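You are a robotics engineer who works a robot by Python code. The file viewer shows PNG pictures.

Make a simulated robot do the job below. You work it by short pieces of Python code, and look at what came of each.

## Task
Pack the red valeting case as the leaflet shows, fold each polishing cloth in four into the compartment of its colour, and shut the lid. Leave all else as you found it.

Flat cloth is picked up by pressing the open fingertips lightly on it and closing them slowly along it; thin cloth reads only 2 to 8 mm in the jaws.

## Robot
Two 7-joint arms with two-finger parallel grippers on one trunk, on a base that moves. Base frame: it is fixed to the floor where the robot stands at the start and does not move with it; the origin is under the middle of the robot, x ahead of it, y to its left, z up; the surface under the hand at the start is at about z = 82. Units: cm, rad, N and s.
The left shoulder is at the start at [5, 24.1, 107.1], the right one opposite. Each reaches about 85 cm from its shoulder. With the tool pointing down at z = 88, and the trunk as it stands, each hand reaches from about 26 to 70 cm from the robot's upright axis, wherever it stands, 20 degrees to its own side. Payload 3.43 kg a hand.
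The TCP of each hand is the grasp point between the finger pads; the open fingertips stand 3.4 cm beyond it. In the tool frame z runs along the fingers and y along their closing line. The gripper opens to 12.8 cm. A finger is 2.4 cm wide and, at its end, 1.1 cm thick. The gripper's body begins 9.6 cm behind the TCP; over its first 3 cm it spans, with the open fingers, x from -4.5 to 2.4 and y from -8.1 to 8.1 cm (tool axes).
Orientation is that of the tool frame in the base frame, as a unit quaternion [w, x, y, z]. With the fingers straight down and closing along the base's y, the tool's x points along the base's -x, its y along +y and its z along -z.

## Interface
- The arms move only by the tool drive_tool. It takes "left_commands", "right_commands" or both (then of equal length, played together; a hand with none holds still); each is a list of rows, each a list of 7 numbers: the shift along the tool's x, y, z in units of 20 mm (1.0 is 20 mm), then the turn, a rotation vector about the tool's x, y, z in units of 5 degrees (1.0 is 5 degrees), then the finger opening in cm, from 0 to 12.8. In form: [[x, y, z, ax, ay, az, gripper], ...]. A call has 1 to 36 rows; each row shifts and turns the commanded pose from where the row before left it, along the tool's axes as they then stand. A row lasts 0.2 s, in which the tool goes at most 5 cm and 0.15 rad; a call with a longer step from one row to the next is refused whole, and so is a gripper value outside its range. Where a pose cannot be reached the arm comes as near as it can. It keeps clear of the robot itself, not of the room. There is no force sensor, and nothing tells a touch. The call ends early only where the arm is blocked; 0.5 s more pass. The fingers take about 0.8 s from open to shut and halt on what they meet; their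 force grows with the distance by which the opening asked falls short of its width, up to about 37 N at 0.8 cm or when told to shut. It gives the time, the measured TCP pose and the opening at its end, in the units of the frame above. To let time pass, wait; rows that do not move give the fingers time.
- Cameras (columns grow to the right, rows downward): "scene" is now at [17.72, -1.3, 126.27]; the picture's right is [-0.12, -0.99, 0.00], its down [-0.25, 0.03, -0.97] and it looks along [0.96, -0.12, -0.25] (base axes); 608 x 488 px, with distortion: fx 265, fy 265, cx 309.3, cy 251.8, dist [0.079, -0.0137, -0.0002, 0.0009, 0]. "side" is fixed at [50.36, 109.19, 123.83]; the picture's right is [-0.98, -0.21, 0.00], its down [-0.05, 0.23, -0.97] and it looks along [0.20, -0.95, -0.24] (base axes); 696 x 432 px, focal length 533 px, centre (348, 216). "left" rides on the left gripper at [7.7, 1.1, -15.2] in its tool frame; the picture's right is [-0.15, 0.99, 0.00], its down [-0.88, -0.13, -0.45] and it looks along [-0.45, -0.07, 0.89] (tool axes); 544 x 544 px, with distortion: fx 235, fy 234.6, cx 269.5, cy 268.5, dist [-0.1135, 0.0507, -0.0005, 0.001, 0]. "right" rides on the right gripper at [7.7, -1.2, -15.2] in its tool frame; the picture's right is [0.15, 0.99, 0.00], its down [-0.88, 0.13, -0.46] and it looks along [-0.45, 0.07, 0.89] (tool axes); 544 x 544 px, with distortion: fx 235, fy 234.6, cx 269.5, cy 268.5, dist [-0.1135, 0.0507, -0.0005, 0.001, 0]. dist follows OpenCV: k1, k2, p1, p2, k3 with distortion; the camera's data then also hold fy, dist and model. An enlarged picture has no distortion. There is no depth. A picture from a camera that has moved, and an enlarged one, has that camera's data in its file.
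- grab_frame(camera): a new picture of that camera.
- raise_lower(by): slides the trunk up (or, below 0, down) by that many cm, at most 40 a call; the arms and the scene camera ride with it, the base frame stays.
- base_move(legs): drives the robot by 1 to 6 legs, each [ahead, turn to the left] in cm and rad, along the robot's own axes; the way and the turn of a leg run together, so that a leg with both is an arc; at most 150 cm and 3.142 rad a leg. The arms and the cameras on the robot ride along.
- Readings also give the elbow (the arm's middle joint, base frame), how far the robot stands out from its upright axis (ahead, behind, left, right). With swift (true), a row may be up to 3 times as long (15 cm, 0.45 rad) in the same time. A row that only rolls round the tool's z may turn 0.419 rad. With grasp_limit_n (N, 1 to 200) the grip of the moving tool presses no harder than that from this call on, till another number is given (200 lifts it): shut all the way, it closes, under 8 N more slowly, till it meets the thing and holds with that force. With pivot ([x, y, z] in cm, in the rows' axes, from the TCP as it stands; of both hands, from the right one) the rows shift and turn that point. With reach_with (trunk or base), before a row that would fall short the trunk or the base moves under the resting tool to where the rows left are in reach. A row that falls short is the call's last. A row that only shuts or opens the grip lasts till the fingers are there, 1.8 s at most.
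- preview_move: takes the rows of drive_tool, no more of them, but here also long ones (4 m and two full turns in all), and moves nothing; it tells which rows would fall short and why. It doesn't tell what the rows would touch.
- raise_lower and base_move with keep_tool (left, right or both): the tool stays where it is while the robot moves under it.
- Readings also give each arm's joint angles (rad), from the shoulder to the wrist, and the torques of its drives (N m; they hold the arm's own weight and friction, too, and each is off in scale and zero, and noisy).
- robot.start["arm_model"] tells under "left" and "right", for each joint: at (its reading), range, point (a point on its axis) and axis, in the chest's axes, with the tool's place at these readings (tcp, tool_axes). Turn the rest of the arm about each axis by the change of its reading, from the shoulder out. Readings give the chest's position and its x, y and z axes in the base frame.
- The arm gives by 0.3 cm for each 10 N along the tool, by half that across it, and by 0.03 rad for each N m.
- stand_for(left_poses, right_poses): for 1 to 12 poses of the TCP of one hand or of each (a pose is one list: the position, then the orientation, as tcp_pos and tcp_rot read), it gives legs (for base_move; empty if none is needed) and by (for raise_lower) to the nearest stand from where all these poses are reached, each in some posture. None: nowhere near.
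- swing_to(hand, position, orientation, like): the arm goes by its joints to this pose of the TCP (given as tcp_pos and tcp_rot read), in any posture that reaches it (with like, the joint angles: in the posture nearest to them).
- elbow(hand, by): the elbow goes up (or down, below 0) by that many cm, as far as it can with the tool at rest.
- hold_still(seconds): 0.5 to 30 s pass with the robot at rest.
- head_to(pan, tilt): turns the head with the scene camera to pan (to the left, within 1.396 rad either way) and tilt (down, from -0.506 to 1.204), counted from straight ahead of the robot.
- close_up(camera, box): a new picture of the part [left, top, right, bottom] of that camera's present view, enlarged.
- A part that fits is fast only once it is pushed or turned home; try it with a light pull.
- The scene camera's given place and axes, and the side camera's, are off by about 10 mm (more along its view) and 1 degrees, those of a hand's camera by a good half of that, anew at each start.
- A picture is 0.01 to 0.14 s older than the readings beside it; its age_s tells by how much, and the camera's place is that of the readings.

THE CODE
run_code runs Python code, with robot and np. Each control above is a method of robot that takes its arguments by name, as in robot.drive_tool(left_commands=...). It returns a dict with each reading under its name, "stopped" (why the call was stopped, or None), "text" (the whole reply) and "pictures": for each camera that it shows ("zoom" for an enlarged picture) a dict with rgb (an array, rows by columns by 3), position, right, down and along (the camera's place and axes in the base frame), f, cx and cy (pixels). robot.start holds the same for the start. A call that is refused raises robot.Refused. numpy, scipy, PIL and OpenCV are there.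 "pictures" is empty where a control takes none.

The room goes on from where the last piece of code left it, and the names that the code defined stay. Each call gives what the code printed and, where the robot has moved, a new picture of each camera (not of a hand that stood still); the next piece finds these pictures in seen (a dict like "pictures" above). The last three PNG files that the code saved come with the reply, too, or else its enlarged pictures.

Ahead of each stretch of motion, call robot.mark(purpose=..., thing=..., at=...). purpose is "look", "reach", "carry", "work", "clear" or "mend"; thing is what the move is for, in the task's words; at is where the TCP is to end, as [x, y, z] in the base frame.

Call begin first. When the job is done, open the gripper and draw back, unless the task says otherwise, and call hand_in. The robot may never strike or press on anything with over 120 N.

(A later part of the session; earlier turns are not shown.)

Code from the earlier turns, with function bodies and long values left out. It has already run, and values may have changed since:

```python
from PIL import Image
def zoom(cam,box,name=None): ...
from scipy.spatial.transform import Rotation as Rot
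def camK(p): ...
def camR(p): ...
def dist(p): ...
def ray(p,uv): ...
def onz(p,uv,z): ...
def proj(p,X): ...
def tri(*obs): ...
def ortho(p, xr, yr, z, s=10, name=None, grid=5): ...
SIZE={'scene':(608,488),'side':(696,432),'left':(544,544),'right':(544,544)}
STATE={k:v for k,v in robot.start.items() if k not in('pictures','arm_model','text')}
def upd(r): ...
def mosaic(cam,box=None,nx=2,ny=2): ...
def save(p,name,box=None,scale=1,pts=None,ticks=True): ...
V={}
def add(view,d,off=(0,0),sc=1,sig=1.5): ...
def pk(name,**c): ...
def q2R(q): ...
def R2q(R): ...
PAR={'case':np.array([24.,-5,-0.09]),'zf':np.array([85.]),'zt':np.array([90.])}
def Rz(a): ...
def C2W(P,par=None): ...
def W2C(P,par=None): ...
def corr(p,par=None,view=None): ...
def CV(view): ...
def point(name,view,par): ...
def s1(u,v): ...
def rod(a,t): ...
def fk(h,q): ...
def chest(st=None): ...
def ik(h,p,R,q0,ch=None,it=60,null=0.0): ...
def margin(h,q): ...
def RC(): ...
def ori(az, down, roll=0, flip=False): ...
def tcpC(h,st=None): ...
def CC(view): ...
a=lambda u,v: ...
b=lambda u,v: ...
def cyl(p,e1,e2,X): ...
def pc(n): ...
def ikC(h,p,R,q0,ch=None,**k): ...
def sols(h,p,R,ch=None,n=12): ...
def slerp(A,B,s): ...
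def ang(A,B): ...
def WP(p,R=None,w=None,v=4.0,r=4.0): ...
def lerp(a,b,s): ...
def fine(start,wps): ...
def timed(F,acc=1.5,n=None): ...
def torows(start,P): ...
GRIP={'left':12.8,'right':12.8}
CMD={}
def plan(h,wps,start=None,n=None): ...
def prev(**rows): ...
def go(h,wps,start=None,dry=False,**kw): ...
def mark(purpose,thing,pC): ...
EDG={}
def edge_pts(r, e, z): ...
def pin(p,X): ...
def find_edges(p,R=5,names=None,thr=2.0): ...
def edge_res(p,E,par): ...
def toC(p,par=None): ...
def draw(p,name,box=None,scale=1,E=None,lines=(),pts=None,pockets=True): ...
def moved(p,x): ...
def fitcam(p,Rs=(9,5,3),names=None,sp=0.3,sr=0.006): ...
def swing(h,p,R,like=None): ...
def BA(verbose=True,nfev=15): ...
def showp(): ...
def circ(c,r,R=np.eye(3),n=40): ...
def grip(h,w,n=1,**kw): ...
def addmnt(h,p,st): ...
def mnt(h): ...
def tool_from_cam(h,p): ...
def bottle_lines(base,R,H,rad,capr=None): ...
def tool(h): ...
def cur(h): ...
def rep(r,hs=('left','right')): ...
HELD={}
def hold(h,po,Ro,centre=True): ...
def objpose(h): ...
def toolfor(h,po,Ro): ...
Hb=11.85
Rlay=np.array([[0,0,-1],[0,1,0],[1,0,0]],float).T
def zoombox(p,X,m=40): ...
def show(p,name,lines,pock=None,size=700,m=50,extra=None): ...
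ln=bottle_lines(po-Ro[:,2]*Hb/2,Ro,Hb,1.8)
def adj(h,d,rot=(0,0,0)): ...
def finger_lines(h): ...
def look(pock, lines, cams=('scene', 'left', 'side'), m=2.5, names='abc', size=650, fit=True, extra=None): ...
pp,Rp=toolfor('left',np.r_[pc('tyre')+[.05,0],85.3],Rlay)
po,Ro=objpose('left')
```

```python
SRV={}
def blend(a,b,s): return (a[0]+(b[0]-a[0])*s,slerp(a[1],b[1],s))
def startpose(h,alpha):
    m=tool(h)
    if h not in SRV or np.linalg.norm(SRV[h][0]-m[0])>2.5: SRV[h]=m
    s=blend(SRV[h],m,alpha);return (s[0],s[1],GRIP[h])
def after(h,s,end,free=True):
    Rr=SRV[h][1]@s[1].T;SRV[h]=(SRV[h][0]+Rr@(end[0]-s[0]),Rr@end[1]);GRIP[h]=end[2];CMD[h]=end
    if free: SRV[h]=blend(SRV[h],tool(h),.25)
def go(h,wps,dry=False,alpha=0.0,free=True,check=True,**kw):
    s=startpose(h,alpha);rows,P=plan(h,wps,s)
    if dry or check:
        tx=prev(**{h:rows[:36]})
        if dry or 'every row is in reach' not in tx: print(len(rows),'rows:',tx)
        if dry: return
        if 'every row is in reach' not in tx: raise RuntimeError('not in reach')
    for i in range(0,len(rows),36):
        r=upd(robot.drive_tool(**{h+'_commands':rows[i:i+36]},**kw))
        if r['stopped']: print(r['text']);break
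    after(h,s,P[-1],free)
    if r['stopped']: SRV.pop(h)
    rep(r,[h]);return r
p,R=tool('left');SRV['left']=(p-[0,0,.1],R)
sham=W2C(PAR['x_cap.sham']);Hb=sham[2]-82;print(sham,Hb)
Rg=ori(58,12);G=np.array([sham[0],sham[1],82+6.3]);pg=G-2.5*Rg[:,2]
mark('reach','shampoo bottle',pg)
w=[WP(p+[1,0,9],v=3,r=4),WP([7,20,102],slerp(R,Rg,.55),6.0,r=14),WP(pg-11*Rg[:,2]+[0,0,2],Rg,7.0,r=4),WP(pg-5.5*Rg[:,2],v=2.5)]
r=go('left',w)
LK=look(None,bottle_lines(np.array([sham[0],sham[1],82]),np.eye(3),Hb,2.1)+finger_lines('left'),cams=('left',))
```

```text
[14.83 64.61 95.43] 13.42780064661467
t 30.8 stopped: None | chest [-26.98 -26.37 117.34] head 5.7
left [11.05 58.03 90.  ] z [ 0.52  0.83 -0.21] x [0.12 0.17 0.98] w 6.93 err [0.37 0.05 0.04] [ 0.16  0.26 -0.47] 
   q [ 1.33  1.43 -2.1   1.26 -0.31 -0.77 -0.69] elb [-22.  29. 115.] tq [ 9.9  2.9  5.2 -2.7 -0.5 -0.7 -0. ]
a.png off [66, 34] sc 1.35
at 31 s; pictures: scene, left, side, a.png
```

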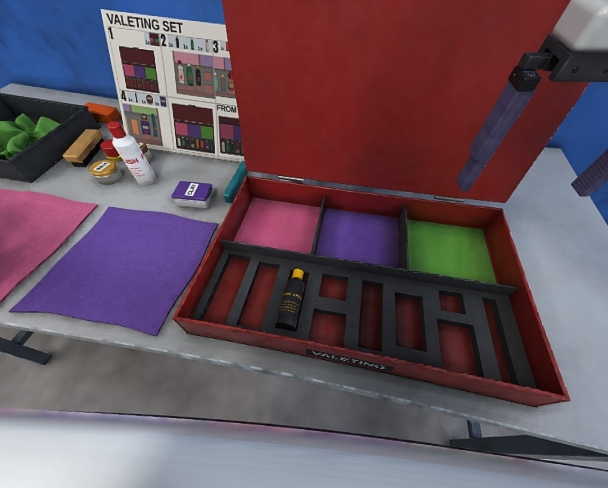

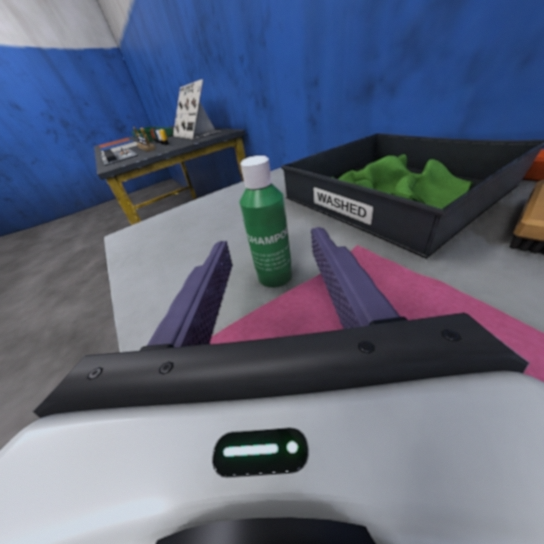

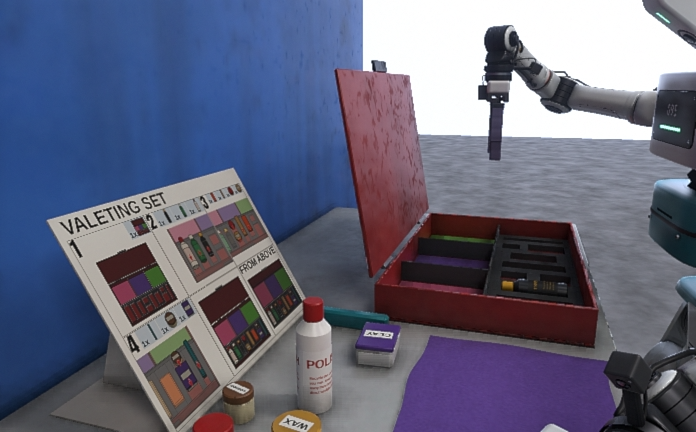

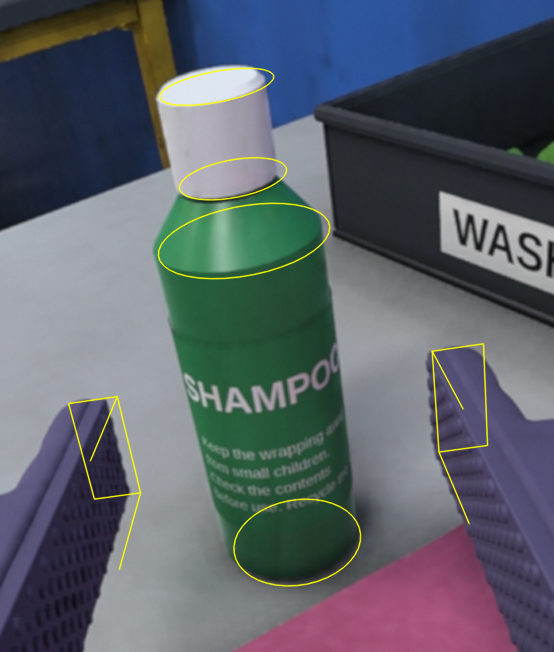

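```python
SRV['left']=blend(SRV['left'],tool('left'),.6)
r=go('left',[WP(pg,Rg,6.4,v=2)])
r=grip('left',3.2)
assert 3.7<STATE['left_width']<4.5
def Rup(az): return Rz(np.radians(az))
hold('left',[sham[0],sham[1],82+Hb/2],Rup(58))
LK=look(None,bottle_lines(objpose('left')[0]-[0,0,Hb/2],np.eye(3),Hb,2.1)+finger_lines('left'),cams=('left',),names='d')
ph,Rp=toolfor('left',np.r_[pc('sham'),87.6],Rlay);print(ph)
mark('carry','shampoo bottle',ph)
w=[WP(pg+[-1,-1.5,7],v=2.5,r=3),WP([10,26,102],slerp(Rg,Rp,.55),r=14),WP(ph+[0,0,9],Rp,r=4),WP(ph,v=2.5)]
r=go('left',w)
po,Ro=objpose('left');print('obj',po,Ro[:,2],'pocket',pc('sham'))
LK=look('sham',bottle_lines(po-Ro[:,2]*Hb/2,Ro,Hb,2.1)+finger_lines('left'))
```

```text
t 32.1 stopped: None | chest [-26.98 -26.36 117.34] head 5.7
left [13.74 62.45 88.84] z [ 0.52  0.83 -0.21] x [0.11 0.18 0.98] w 6.46 err [ 0.2  -0.09  0.02] [-0.09  0.12 -0.22] 
   q [ 1.23  1.24 -2.09  0.88 -0.33 -0.59 -0.53] elb [-17.  28. 112.] tq [12.1  4.4  4.2 -4.4 -0.3 -0.8 -0. ]
t 33.4 stopped: None | chest [-26.98 -26.36 117.34] head 5.7
left [13.75 62.58 88.75] z [ 0.51  0.83 -0.21] x [0.11 0.18 0.98] w 4.08 err [ 0.21  0.04 -0.07] [-0.18  0.01  0.35] 
   q [ 1.23  1.24 -2.09  0.88 -0.31 -0.6  -0.55] elb [-17.  27. 113.] tq [11.4  3.8  4.4 -4.7 -0.4 -0.8  0. ]
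held [0.45 0.   2.26]
d.png off [134, 33] sc 1.35
[  9.23 -10.97  89.9 ]
t 38.9 stopped: None | chest [-26.98 -26.36 117.28] head 5.7
left [  9.07 -10.87  90.14] z [-0.21  0.   -0.98] x [ 0.98  0.   -0.21] w 4.08 err [-0.16  0.1   0.24] [-0.07 -0.11  0.02] 
   q [ 1.53  0.58 -1.66  1.86  1.71 -1.56 -1.96] elb [  1.  16. 116.] tq [17.6 -0.4  7.3 -0.2  0.2 -0.1 -0. ]
obj [  9.04 -10.85  87.84] [1. 0. 0.] pocket [  9.19 -10.95]
fit: n 51 inl 47 med 0.24 shift [ 0.04  0.04 -0.06] [ 0.01 -0.   -0.01]
a.png off [142, 9] sc 1.39
fit: n 47 inl 46 med 0.26 shift [ 0.03 -0.16  0.07] [-0.01 -0.01  0.1 ]
b.png off [130, 30] sc 1.33
c.png off [38, 28] sc 1.05
at 39 s; pictures: scene, left, side, a.png, b.png, c.png
```

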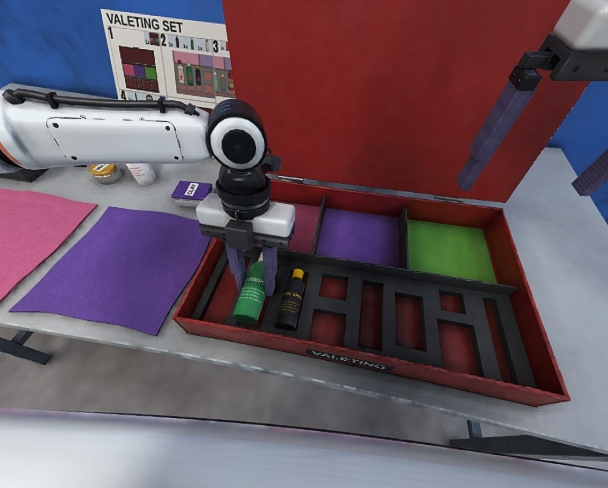

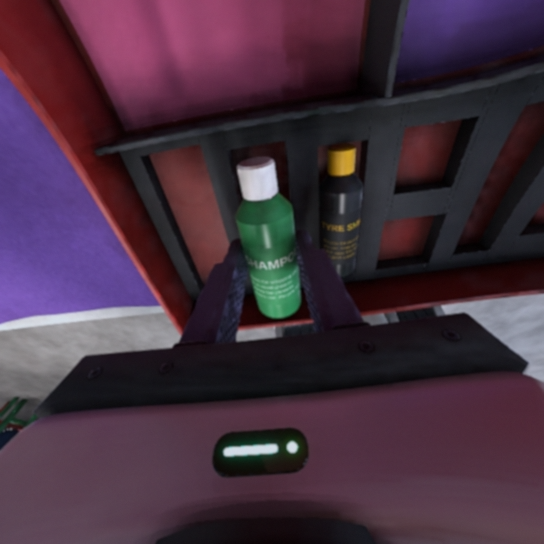

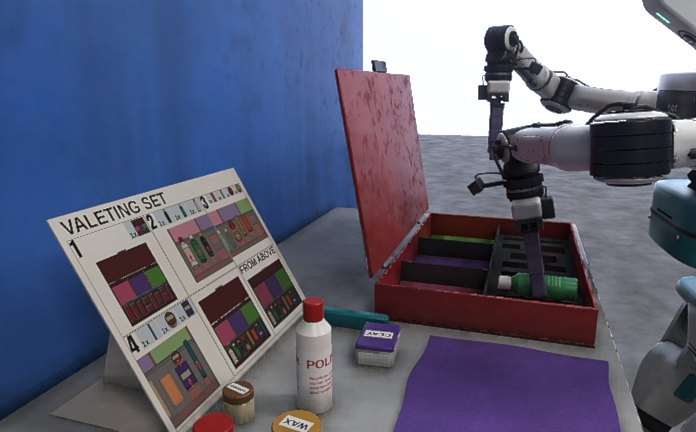

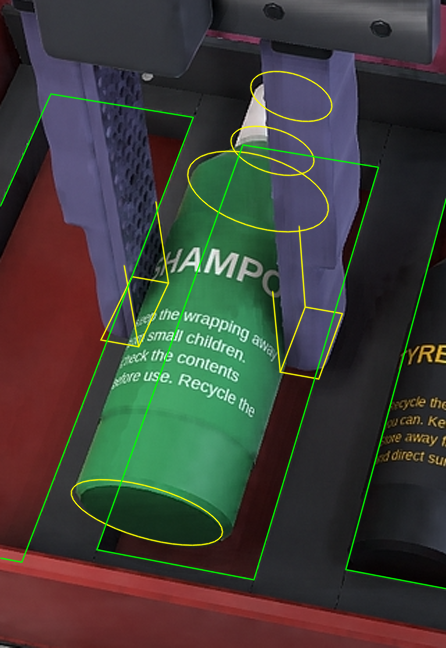

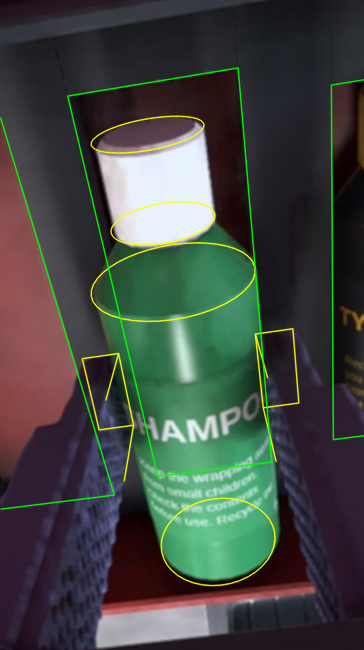

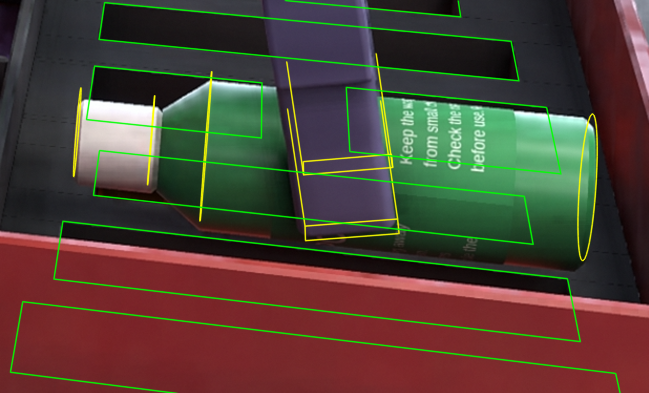

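```python
adj('left',[0,-.1,-.22])
pp,Rp=toolfor('left',np.r_[pc('sham')+[.04,0],85.4],Rlay);print(pp)
r=go('left',[WP(pp+[0,0,1.4],Rp,v=1.0,r=.5),WP(pp,v=.7)],alpha=.6,free=False)
po,Ro=objpose('left');print('obj',po,Ro[:,2],'pocket',pc('sham'))
LK=look('sham',bottle_lines(po-Ro[:,2]*Hb/2,Ro,Hb,2.1),cams=('left','side'))
```

```text
[  9.27 -10.87  87.92]
t 39.7 stopped: None | chest [-27.12 -26.54 117.14] head 5.7
left [  9.52 -10.89  87.97] z [-0.21  0.01 -0.98] x [ 0.98  0.   -0.21] w 4.08 err [ 0.25 -0.03  0.05] [-0.02 -0.11 -0.01] 
   q [ 1.51  0.56 -1.7   1.83  1.68 -1.52 -1.98] elb [  1.  16. 116.] tq [18.6 -0.2  7.4  0.7  0.2 -0.1  0. ]
obj [  9.48 -10.98  85.46] [ 1. -0.  0.] pocket [  9.19 -10.95]
fit: n 29 inl 29 med 0.29 shift [-0.01 -0.18  0.04] [-0.02  0.01  0.05]
a.png off [128, 33] sc 1.35
b.png off [34, 70] sc 1.04
at 40 s; pictures: scene, left, side, a.png, b.png
```

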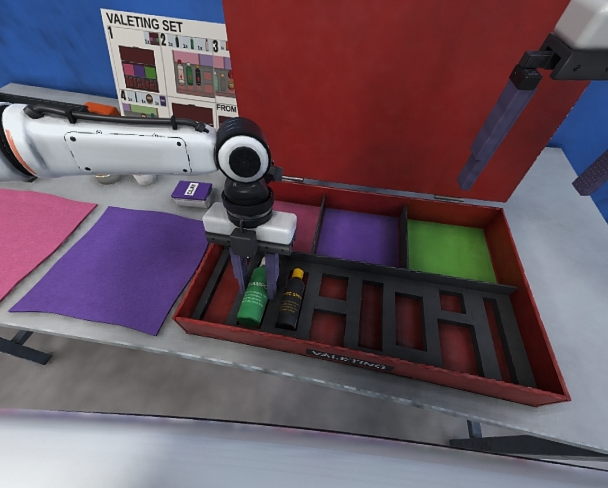

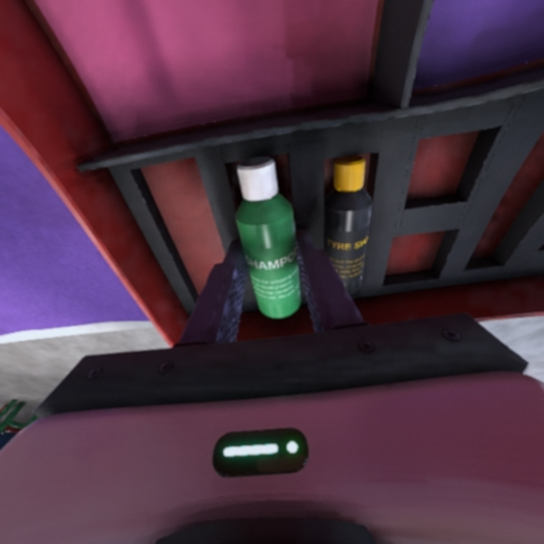

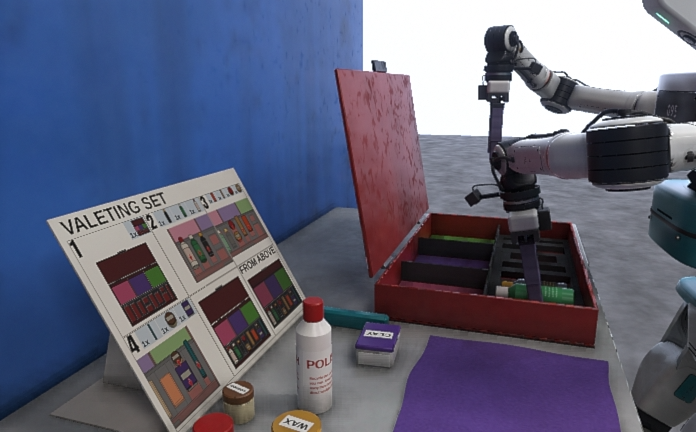

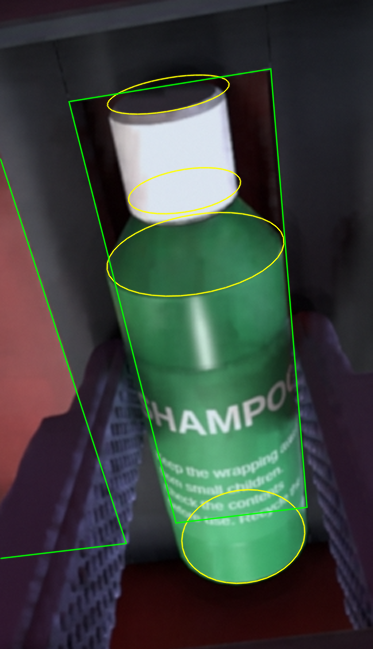

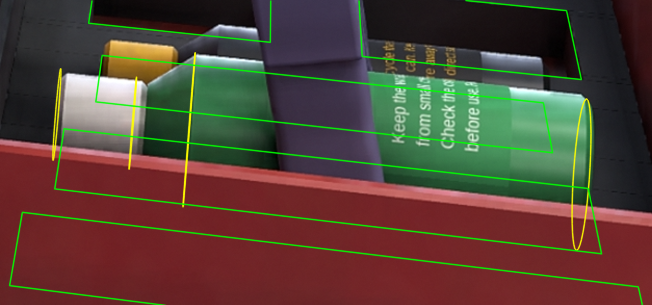

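```python
p,R=tool('left')
r=go('left',[WP(p+[-.2,0,-.05],R,v=.3)],alpha=1,free=False)
mark('clear','shampoo bottle',p+[1,0,6])
r=grip('left',4.8)
LK=look('sham',bottle_lines(np.r_[pc('sham'),84.6]-Rlay[:,2]*Hb/2,Rlay,Hb,2.1),cams=('left','side'))
```

```text
t 40.2 stopped: None | chest [-27.13 -26.55 117.14] head 5.7
left [  9.35 -11.13  87.86] z [-0.21  0.   -0.98] x [ 0.98  0.   -0.21] w 4.08 err [ 0.03 -0.24 -0.06] [-0.07  0.02  0.14] 
   q [ 1.51  0.57 -1.7   1.84  1.67 -1.52 -1.98] elb [  1.  16. 116.] tq [17.  -0.1  7.1  0.2  0.3 -0.1  0. ]
t 41.0 stopped: None | chest [-27.13 -26.55 117.14] head 5.7
left [  9.35 -11.13  87.86] z [-0.21  0.   -0.98] x [ 0.98  0.   -0.21] w 4.78 err [ 0.03 -0.23 -0.07] [-0.09  0.08  0.15] 
   q [ 1.51  0.57 -1.7   1.84  1.67 -1.52 -1.98] elb [  1.  16. 116.] tq [17.8 -0.5  6.9  0.2  0.2 -0.1  0. ]
fit: n 28 inl 28 med 0.22 shift [-0.04  0.    0.14] [-0.01  0.02  0.  ]
a.png off [130, 28] sc 1.34
b.png off [36, 70] sc 1.04
at 41 s; pictures: scene, left, side, a.png, b.png
```

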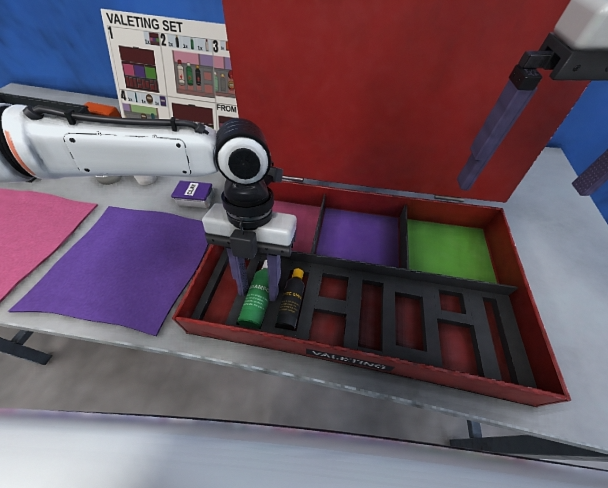

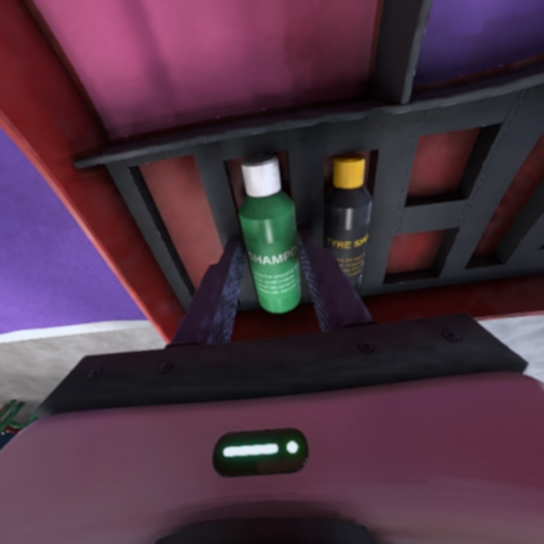

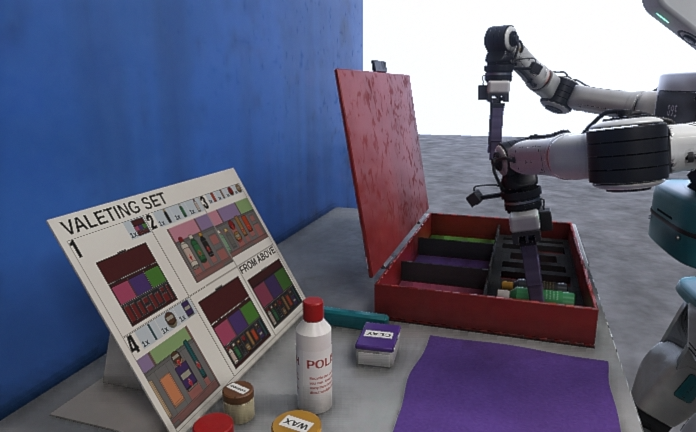

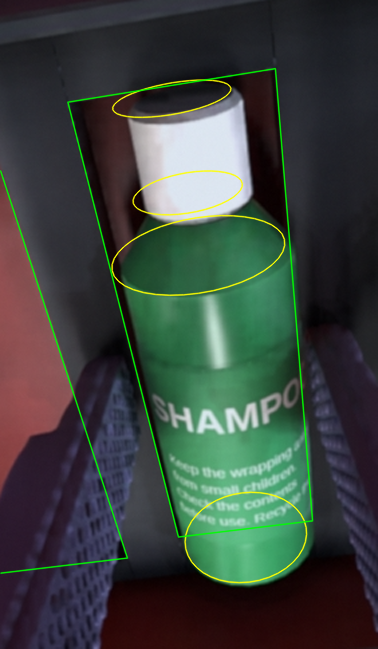

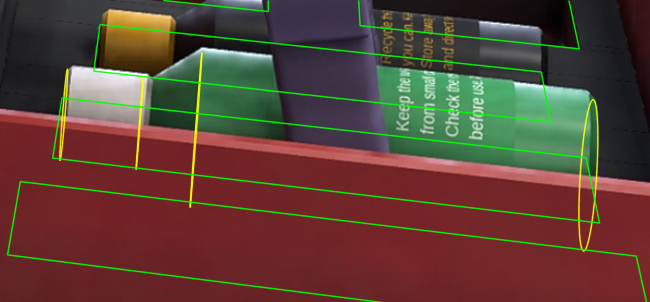

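```python
def tool(h):
    p=robot.grab_frame(camera=h)['pictures'][h];addmnt(h,p,STATE);x,R=tool_from_cam(h,p)
    Rt=q2R(np.array(STATE[h+'_tcp_rot'])/np.linalg.norm(STATE[h+'_tcp_rot']))
    return W2C((x+np.array(STATE[h+'_tcp_pos']))/2),RC().T@slerp(R,Rt,.4)
p,R=tool('left')
pol=W2C(PAR['x_cap.pol']);Hb=pol[2]-82;print(pol,Hb)
Rg=ori(24,12);G=np.array([pol[0],pol[1],82+7.0]);pg=G-2.5*Rg[:,2]
mark('reach','polish bottle',pg)
w=[WP(p+[1,0,9],v=3,r=4),WP([14,10,103],slerp(R,Rg,.55),6.4,r=12),WP(pg-10*Rg[:,2]+[0,0,3],Rg,7.2,r=4),WP(pg-5.5*Rg[:,2],v=2.5)]
r=go('left',w)
LK=look(None,bottle_lines(np.array([pol[0],pol[1],82]),np.eye(3),Hb,2.3)+finger_lines('left'),cams=('left','side'))
im1=ortho(CC('L5'),(0,20),(-12,3),PAR['zf'][0],s=30,grid=1);im2=ortho(CC('L5'),(0,20),(-12,3),88.8,s=30,grid=1)
Image.fromarray(np.hstack([im1,im2])).save('c.png')
```

```text
[36.99 28.8  96.88] 14.87511136278421
t 45.2 stopped: None | chest [-26.92 -26.44 117.34] head 5.7
left [30.07 25.66 90.72] z [ 0.89  0.4  -0.21] x [0.19 0.08 0.98] w 7.19 err [0.23 0.04 0.06] [ 0.03 -0.16  0.14] 
   q [ 1.22  1.16 -1.84  1.68 -0.41 -0.92 -1.02] elb [-14.  26. 112.] tq [13.9  2.3  6.7  0.5 -0.8 -0.4 -0. ]
a.png off [74, 28] sc 1.32
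b.png off [182, 2] sc 1.51
at 45 s; pictures: scene, left, side, a.png, b.png, c.png
```

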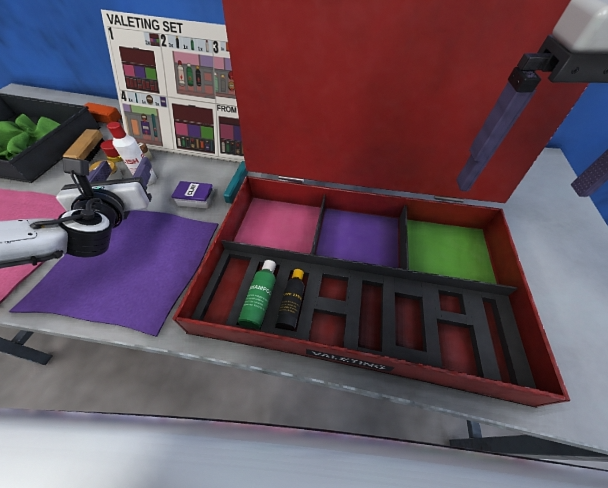

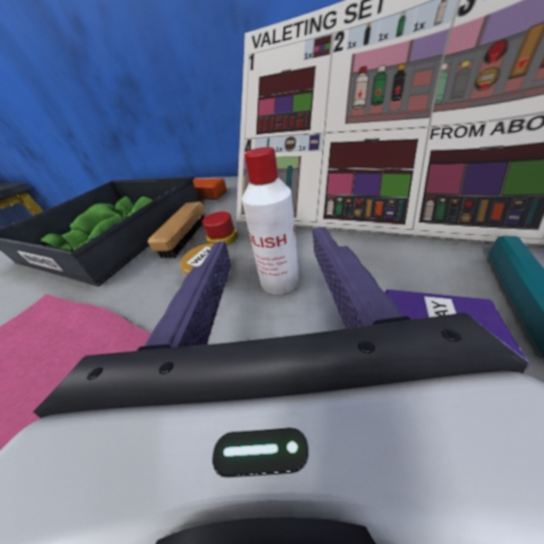

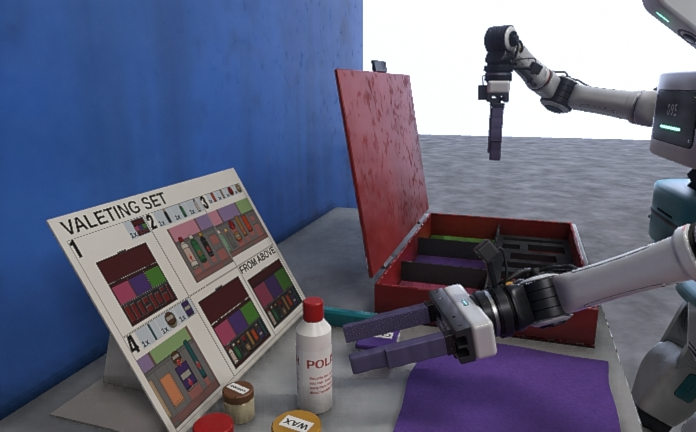

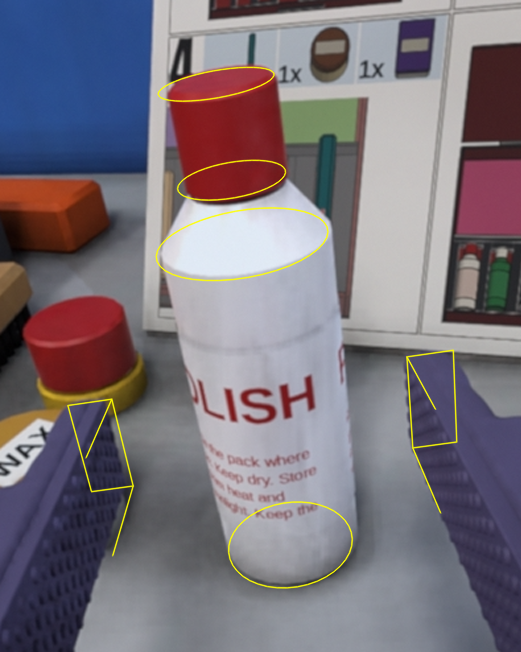

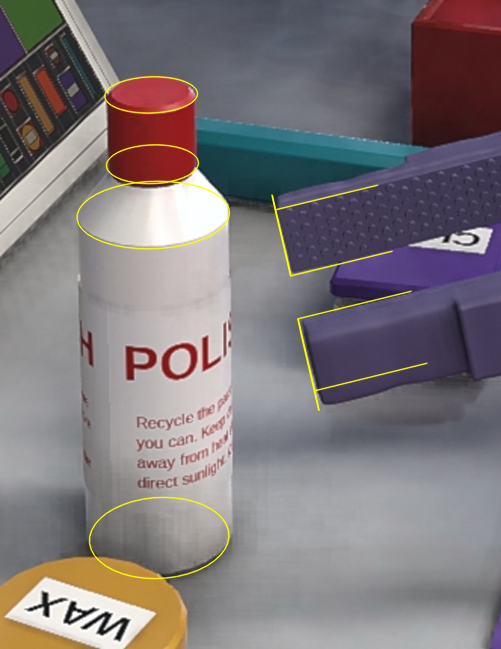

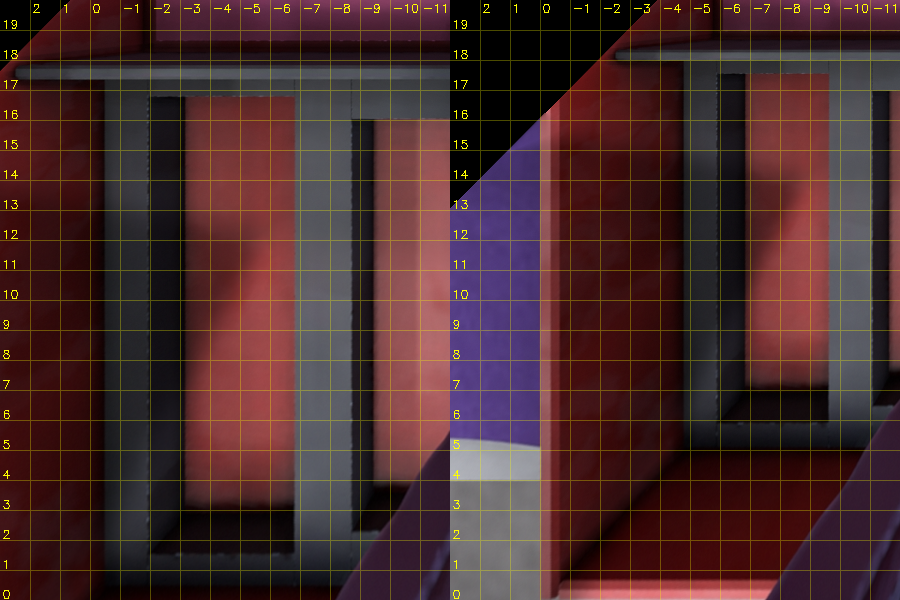

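```python
mark('reach','polish bottle',pg)
r=go('left',[WP(pg,Rg,6.6,v=2)],alpha=.3)
r=grip('left',3.6)
assert 4.1<STATE['left_width']<4.9
hold('left',[pol[0],pol[1],82+Hb/2],Rup(24))
def Rx(d): return Rot.from_euler('x',d,degrees=True).as_matrix()
def Ry(d): return Rot.from_euler('y',d,degrees=True).as_matrix()
Rl=Rx(5)@Rlay
ph,Rp=toolfor('left',np.r_[pc('pol')+[0,-.25],88.0],Rl);print(ph,Rp[:,2])
mark('carry','polish bottle',ph)
w=[WP(pg+[-1.5,-.5,8],v=2.5,r=3),WP([20,10,104],slerp(Rg,Rp,.6),r=10),WP(ph+[0,0,9],Rp,r=4),WP(ph,v=2)]
r=go('left',w)
po,Ro=objpose('left');print('obj',po,Ro[:,2],'pocket',pc('pol'))
LK=look('pol',bottle_lines(po-Ro[:,2]*Hb/2,Ro,Hb,2.28)+finger_lines('left'))
```

```text
t 46.4 stopped: None | chest [-26.98 -26.53 117.32] head 5.7
left [34.77 27.9  89.47] z [ 0.89  0.4  -0.2 ] x [0.19 0.08 0.98] w 6.67 err [ 0.01  0.1  -0.05] [ 0.   -0.21 -0.01] 
   q [ 1.24  1.03 -1.85  1.42 -0.41 -0.79 -0.95] elb [-11.  25. 111.] tq [17.   2.7  6.8 -0.3 -0.6 -0.4 -0. ]
t 47.7 stopped: None | chest [-26.98 -26.54 117.32] head 5.7
left [34.81 27.97 89.5 ] z [ 0.89  0.4  -0.2 ] x [0.19 0.08 0.98] w 4.5 err [ 0.05  0.17 -0.02] [ 0.01 -0.25  0.08] 
   q [ 1.24  1.03 -1.85  1.42 -0.41 -0.79 -0.95] elb [-11.  25. 111.] tq [16.1  2.2  6.5 -0.3 -0.6 -0.7 -0. ]
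held [0.42 0.   2.3 ]
[ 9.25 -4.83 90.32] [-0.2   0.09 -0.98]
t 52.4 stopped: None | chest [-27.06 -26.5  117.09] head 5.7
left [ 9.11 -4.99 90.47] z [-0.21  0.09 -0.97] x [ 0.98  0.02 -0.21] w 4.5 err [-0.14 -0.16  0.15] [-0.04  0.16 -0.07] 
   q [ 1.7   0.67 -1.85  1.89  1.75 -1.52 -2.05] elb [ -1.  18. 120.] tq [16.8 -1.   7.2 -0.5  0.3 -0.3 -0. ]
obj [ 9.05 -4.78 88.15] [ 1. -0. -0.] pocket [ 9.19 -4.37]
fit: n 20 inl 19 med 0.64 shift [ 0.   -0.01  0.02] [0.   0.   0.01]
a.png off [126, 5] sc 1.37
fit: n 16 inl 16 med 0.31 shift [-0.03 -0.07  0.06] [-0.03  0.03  0.02]
b.png off [128, 22] sc 1.3
c.png off [32, 26] sc 1.03
at 52 s; pictures: scene, left, side, a.png, b.png, c.png
```

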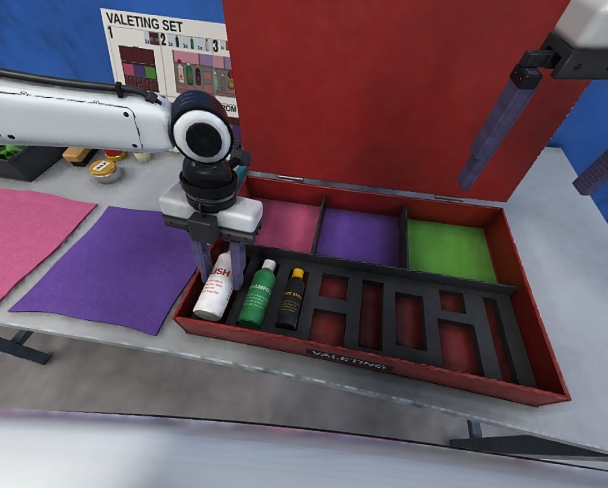

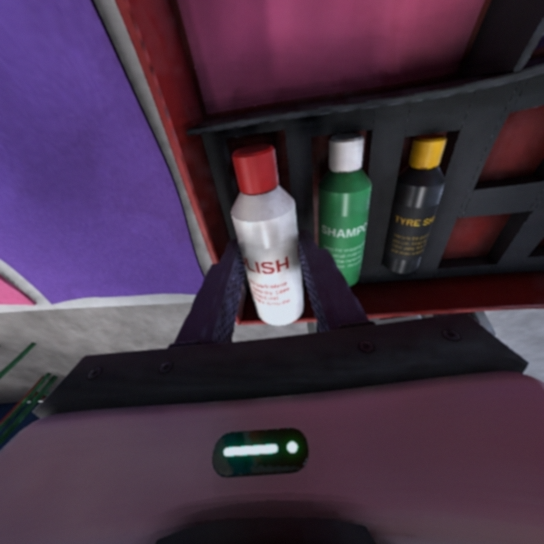

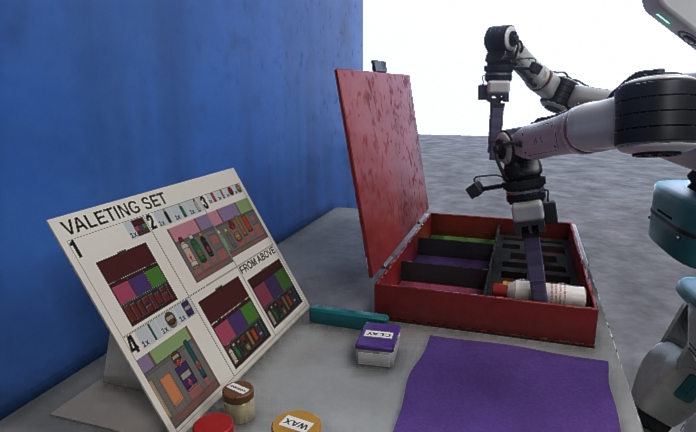

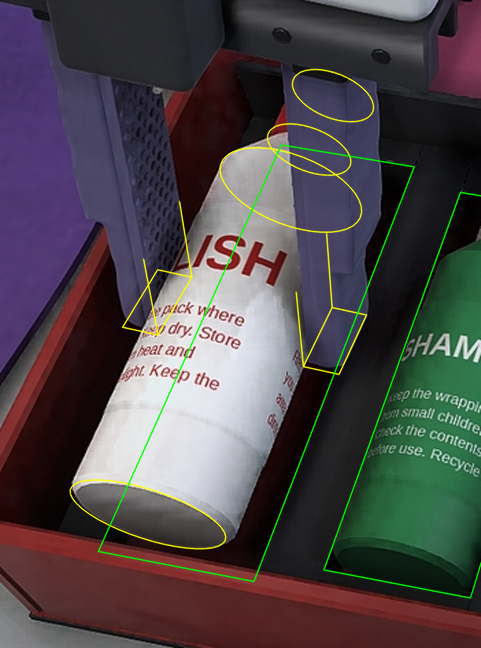

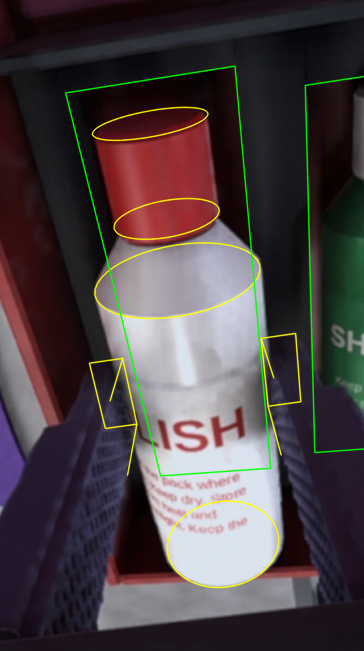

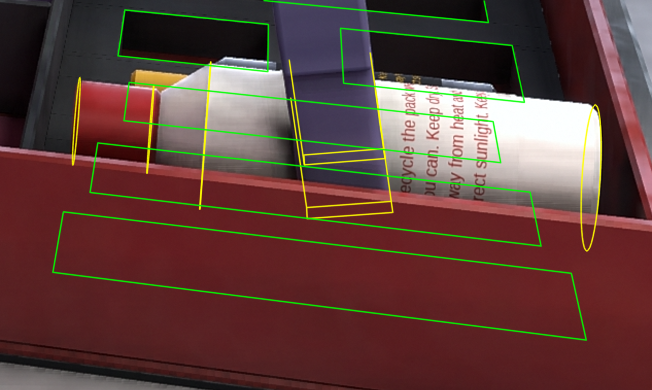

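```python
adj('left',[0,-.1,-.05])
pp,Rp=toolfor('left',np.r_[pc('pol')+[.02,-.28],85.85],Rl);print(pp)
r=go('left',[WP(pp+[0,0,1.4],Rp,v=1.0,r=.5),WP(pp,v=.7)],alpha=.8,free=False)
po,Ro=objpose('left');print('obj',po,Ro[:,2],'pocket',pc('pol'))
LK=look('pol',bottle_lines(po-Ro[:,2]*Hb/2,Ro,Hb,2.28))
```

```text
[ 9.27 -4.76 88.22]
t 53.3 stopped: None | chest [-27.05 -26.5  117.09] head 5.7
left [ 9.42 -4.69 88.23] z [-0.2   0.09 -0.98] x [ 0.98  0.02 -0.2 ] w 4.5 err [0.15 0.07 0.  ] [ 0.07 -0.21 -0.11] 
   q [ 1.66  0.67 -1.87  1.88  1.7  -1.49 -2.06] elb [ -1.  18. 119.] tq [17.2 -0.9  7.1 -0.1  0.2 -0.2  0.1]
obj [ 9.37 -4.58 85.85] [ 1. -0.  0.] pocket [ 9.19 -4.37]
fit: n 16 inl 13 med 0.79 shift [ 0.01  0.   -0.  ] [0.   0.   0.03]
a.png off [129, 6] sc 1.37
fit: n 10 inl 10 med 0.31 shift [-0.09 -0.    0.02] [-0.    0.02 -0.  ]
b.png off [133, 23] sc 1.31
c.png off [27, 57] sc 1.02
at 53 s; pictures: scene, left, side, a.png, b.png, c.png
```

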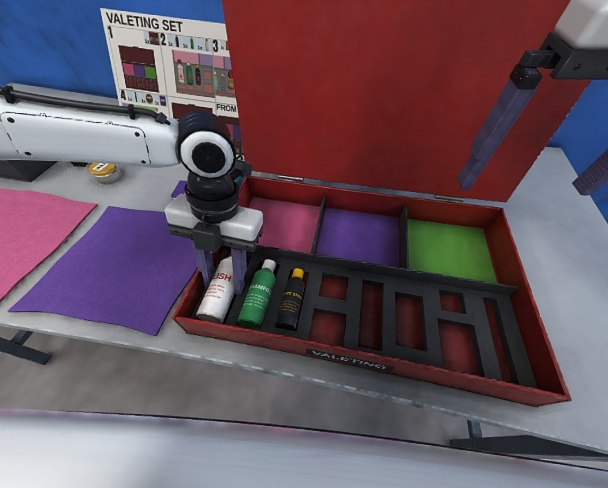

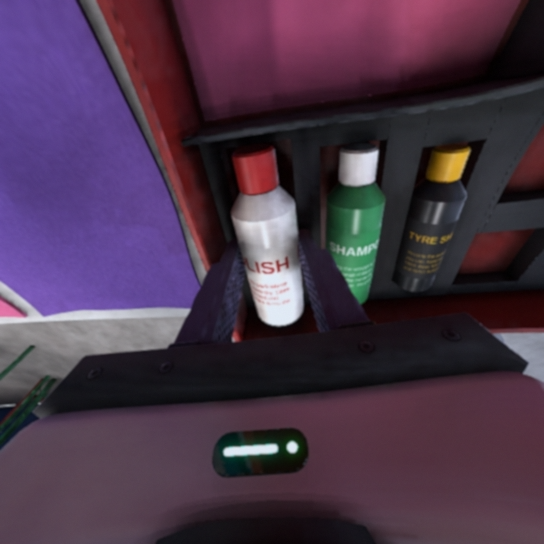

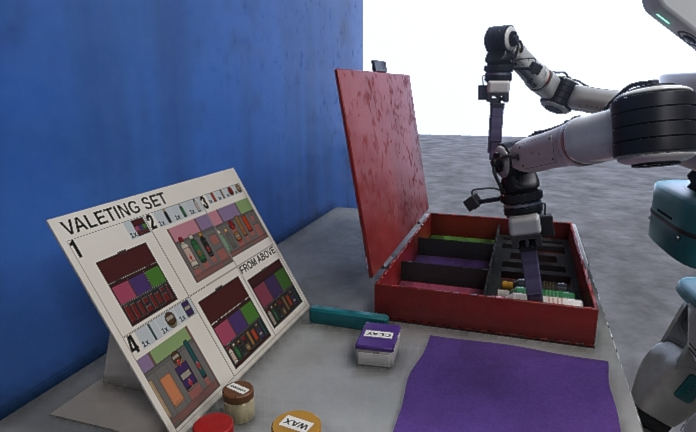

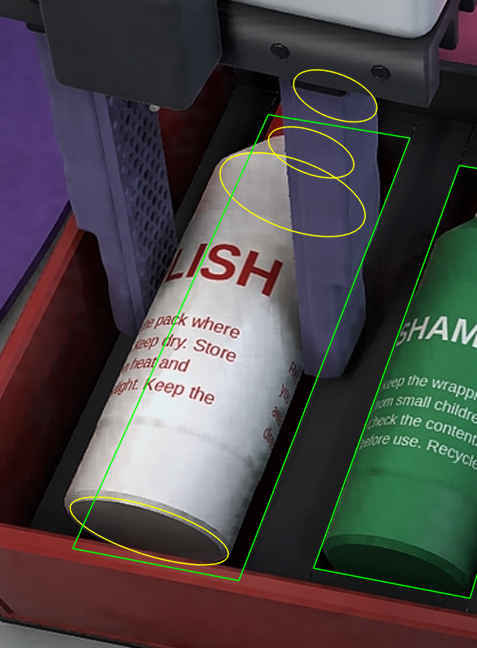

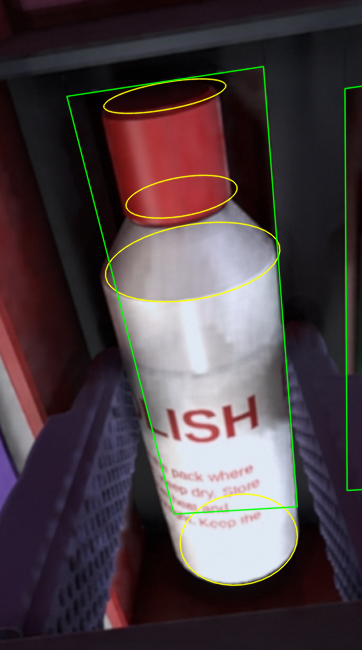

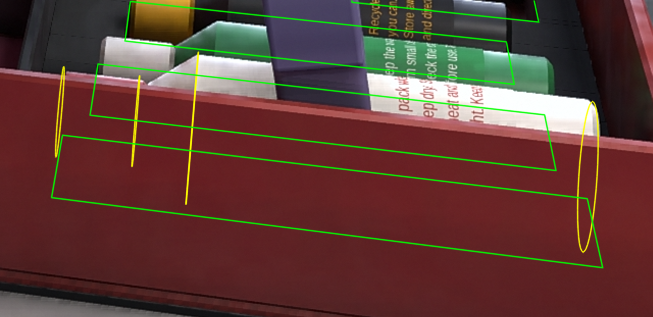

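```python
def nudge_open(h,d,w):
    p,R=tool(h);s=R.T@np.array(d)/2
    r=upd(robot.drive_tool(**{h+'_commands':[[*map(float,s),0,0,0,GRIP[h]],[0,0,0,0,0,0,w]]}));GRIP[h]=w
    if h in SRV: SRV[h]=(SRV[h][0]+d,SRV[h][1])
    CMD.pop(h,None);rep(r,[h]);return r
mark('clear','polish bottle',pp)
r=nudge_open('left',np.array([-.12,0,0]),5.2)
LK=look('pol',bottle_lines(np.r_[pc('pol'),84.85]-Rlay[:,2]*Hb/2,Rlay,Hb,2.28),cams=('left','scene'))
```

```text
t 54.1 stopped: None | chest [-27.07 -26.5  117.1 ] head 5.7
left [ 9.22 -4.68 88.28] z [-0.2   0.09 -0.98] x [ 0.98  0.02 -0.2 ] w 5.16  
   q [ 1.66  0.67 -1.87  1.89  1.7  -1.49 -2.05] elb [ -1.  18. 119.] tq [17.1 -0.6  6.4 -0.6  0.1 -0.2  0. ]
fit: n 11 inl 11 med 0.42 shift [-0.02 -0.16  0.01] [-0.02  0.01  0.02]
a.png off [125, 27] sc 1.31
fit: n 12 inl 11 med 0.67 shift [ 0.   -0.01  0.02] [ 0.01 -0.01  0.01]
b.png off [126, 7] sc 1.38
at 54 s; pictures: scene, left, side, a.png, b.png
```

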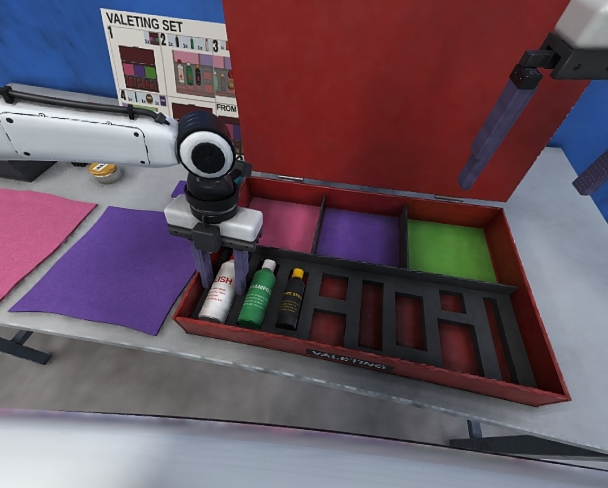

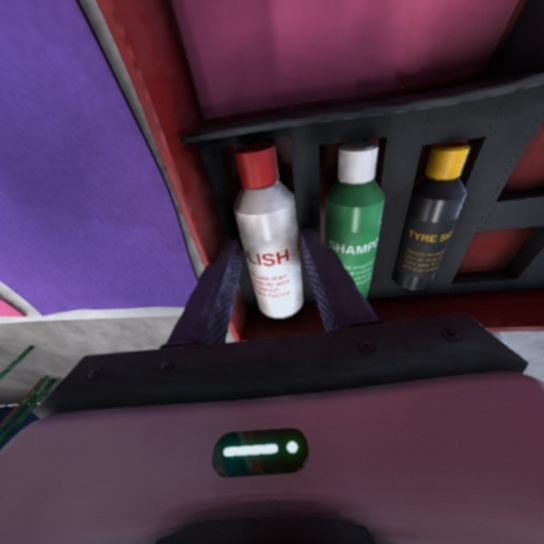

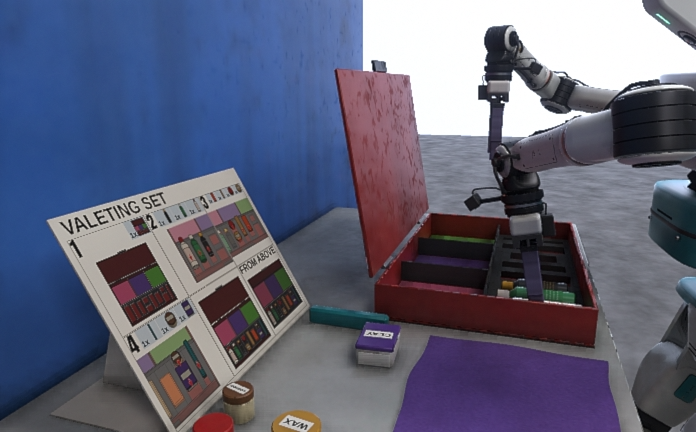

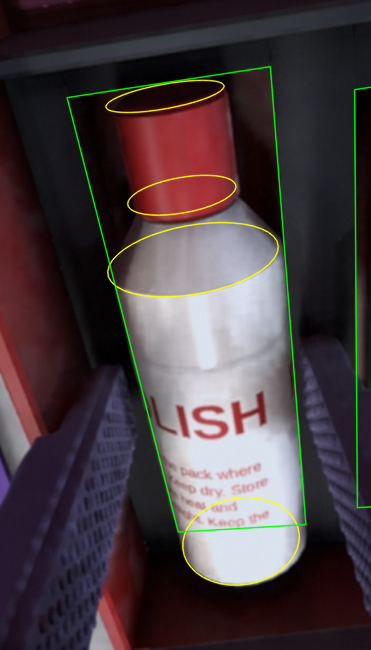

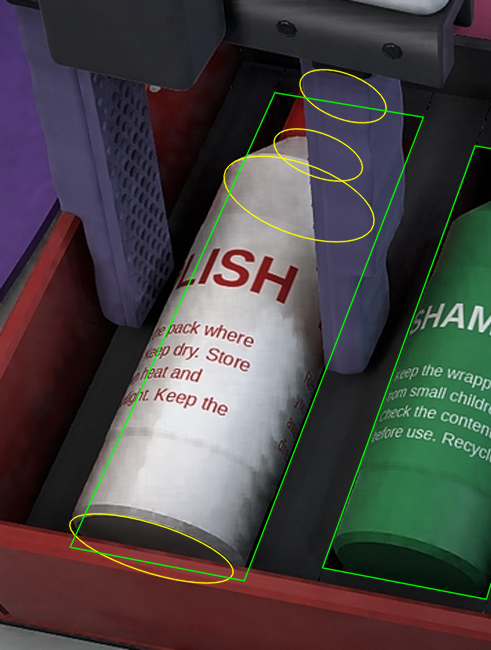

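```python
S=CC('S1');D=CC('D0');L2=CC('L2');L3=CC('L3');L1=CC('L1')
def px(u,v,off=(0,0),sc=1): return ((u+.5)/sc-.5+off[0],(v+.5)/sc-.5+off[1])
c2=lambda u,v:px(u,v,(1100,590),1.5);b2=lambda u,v:px(u,v,(380,700),1.5);l3=lambda u,v:px(u,v,sc=.7);l2=lambda u,v:px(u,v,sc=.6)
sa=lambda u,v:px(u,v,(380,500),2);sb=lambda u,v:px(u,v,(850,600),2);dc=lambda u,v:px(u,v,(500,700),1.7)
print('sponge bot nr',onz(L2,c2(213,185),82),onz(L3,l3(753,487),82),'top nr',tri((L2,c2(218,127)),(L3,l3(755,454))))
print('sponge top fl',onz(L2,c2(88,48),85.3),'fr',onz(L2,c2(271,88),85.3))
print('bin top',tri((L2,l2(366,445)),(L3,l3(214,504))),tri((L2,l2(718,380)),(L3,l3(707,418))),tri((L2,l2(537,349)),(L3,l3(461,407))),tri((L2,l2(546,517)),(L3,l3(442,574))))
print('brush',tri((L2,b2(1192,50)),(L3,l3(688,490))),tri((L2,b2(1275,62)),(L3,l3(741,493))),tri((L2,b2(1064,236)),(L3,l3(619,579))))
print('leaflet bottom',onz(L2,l2(806,497),82),onz(L1,l2(191,677),82))
print('lid top l',tri((S,l2(943,67)),(D,(900+47,194))),'lid bot l',tri((S,px(536,38,(750,850))),(D,(900+144,778)),(L1,l2(151,628))))
print('stick',onz(L1,l2(231,690),84.8),onz(L1,l2(253,585),84.8))
V['D6']=mosaic('side',[320,40,450,300],1,2);save(V['D6'],'a.png')
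V['S6']=mosaic('scene',[0,80,300,240],3,2);save(V['S6'],'b.png',scale=.8)
```

```text
sponge bot nr [59.36 52.32 82.  ] [60.33 51.69 82.  ] top nr (array([56.86, 50.85, 85.96]), [0.34, 0.34])
sponge top fl [63.28 61.37 85.3 ] fr [62.45 51.46 85.3 ]
bin top (array([29.46, 81.76, 88.17]), [0.04, 0.04]) (array([56.26, 54.29, 88.35]), [0.08, 0.08]) (array([56.41, 81.46, 88.24]), [0.06, 0.06]) (array([29.29, 54.24, 88.69]), [0.04, 0.04])
brush (array([49.37, 51.89, 85.69]), [0.07, 0.07]) (array([49.73, 48.41, 85.8 ]), [0.0, 0.0]) (array([36.8 , 49.32, 85.8 ]), [0.0, 0.0])
leaflet bottom [50.   41.17 82.  ] [50.33 -0.6  82.  ]
lid top l (array([ 43.58,   0.02, 125.97]), [0.03, 0.03]) lid bot l (array([37.43, -0.04, 89.82]), [0.13, 0.16, 0.25])
stick [47.15  5.11 84.8 ] [32.87  5.17 84.8 ]
at 54 s; pictures: a.png, b.png
```

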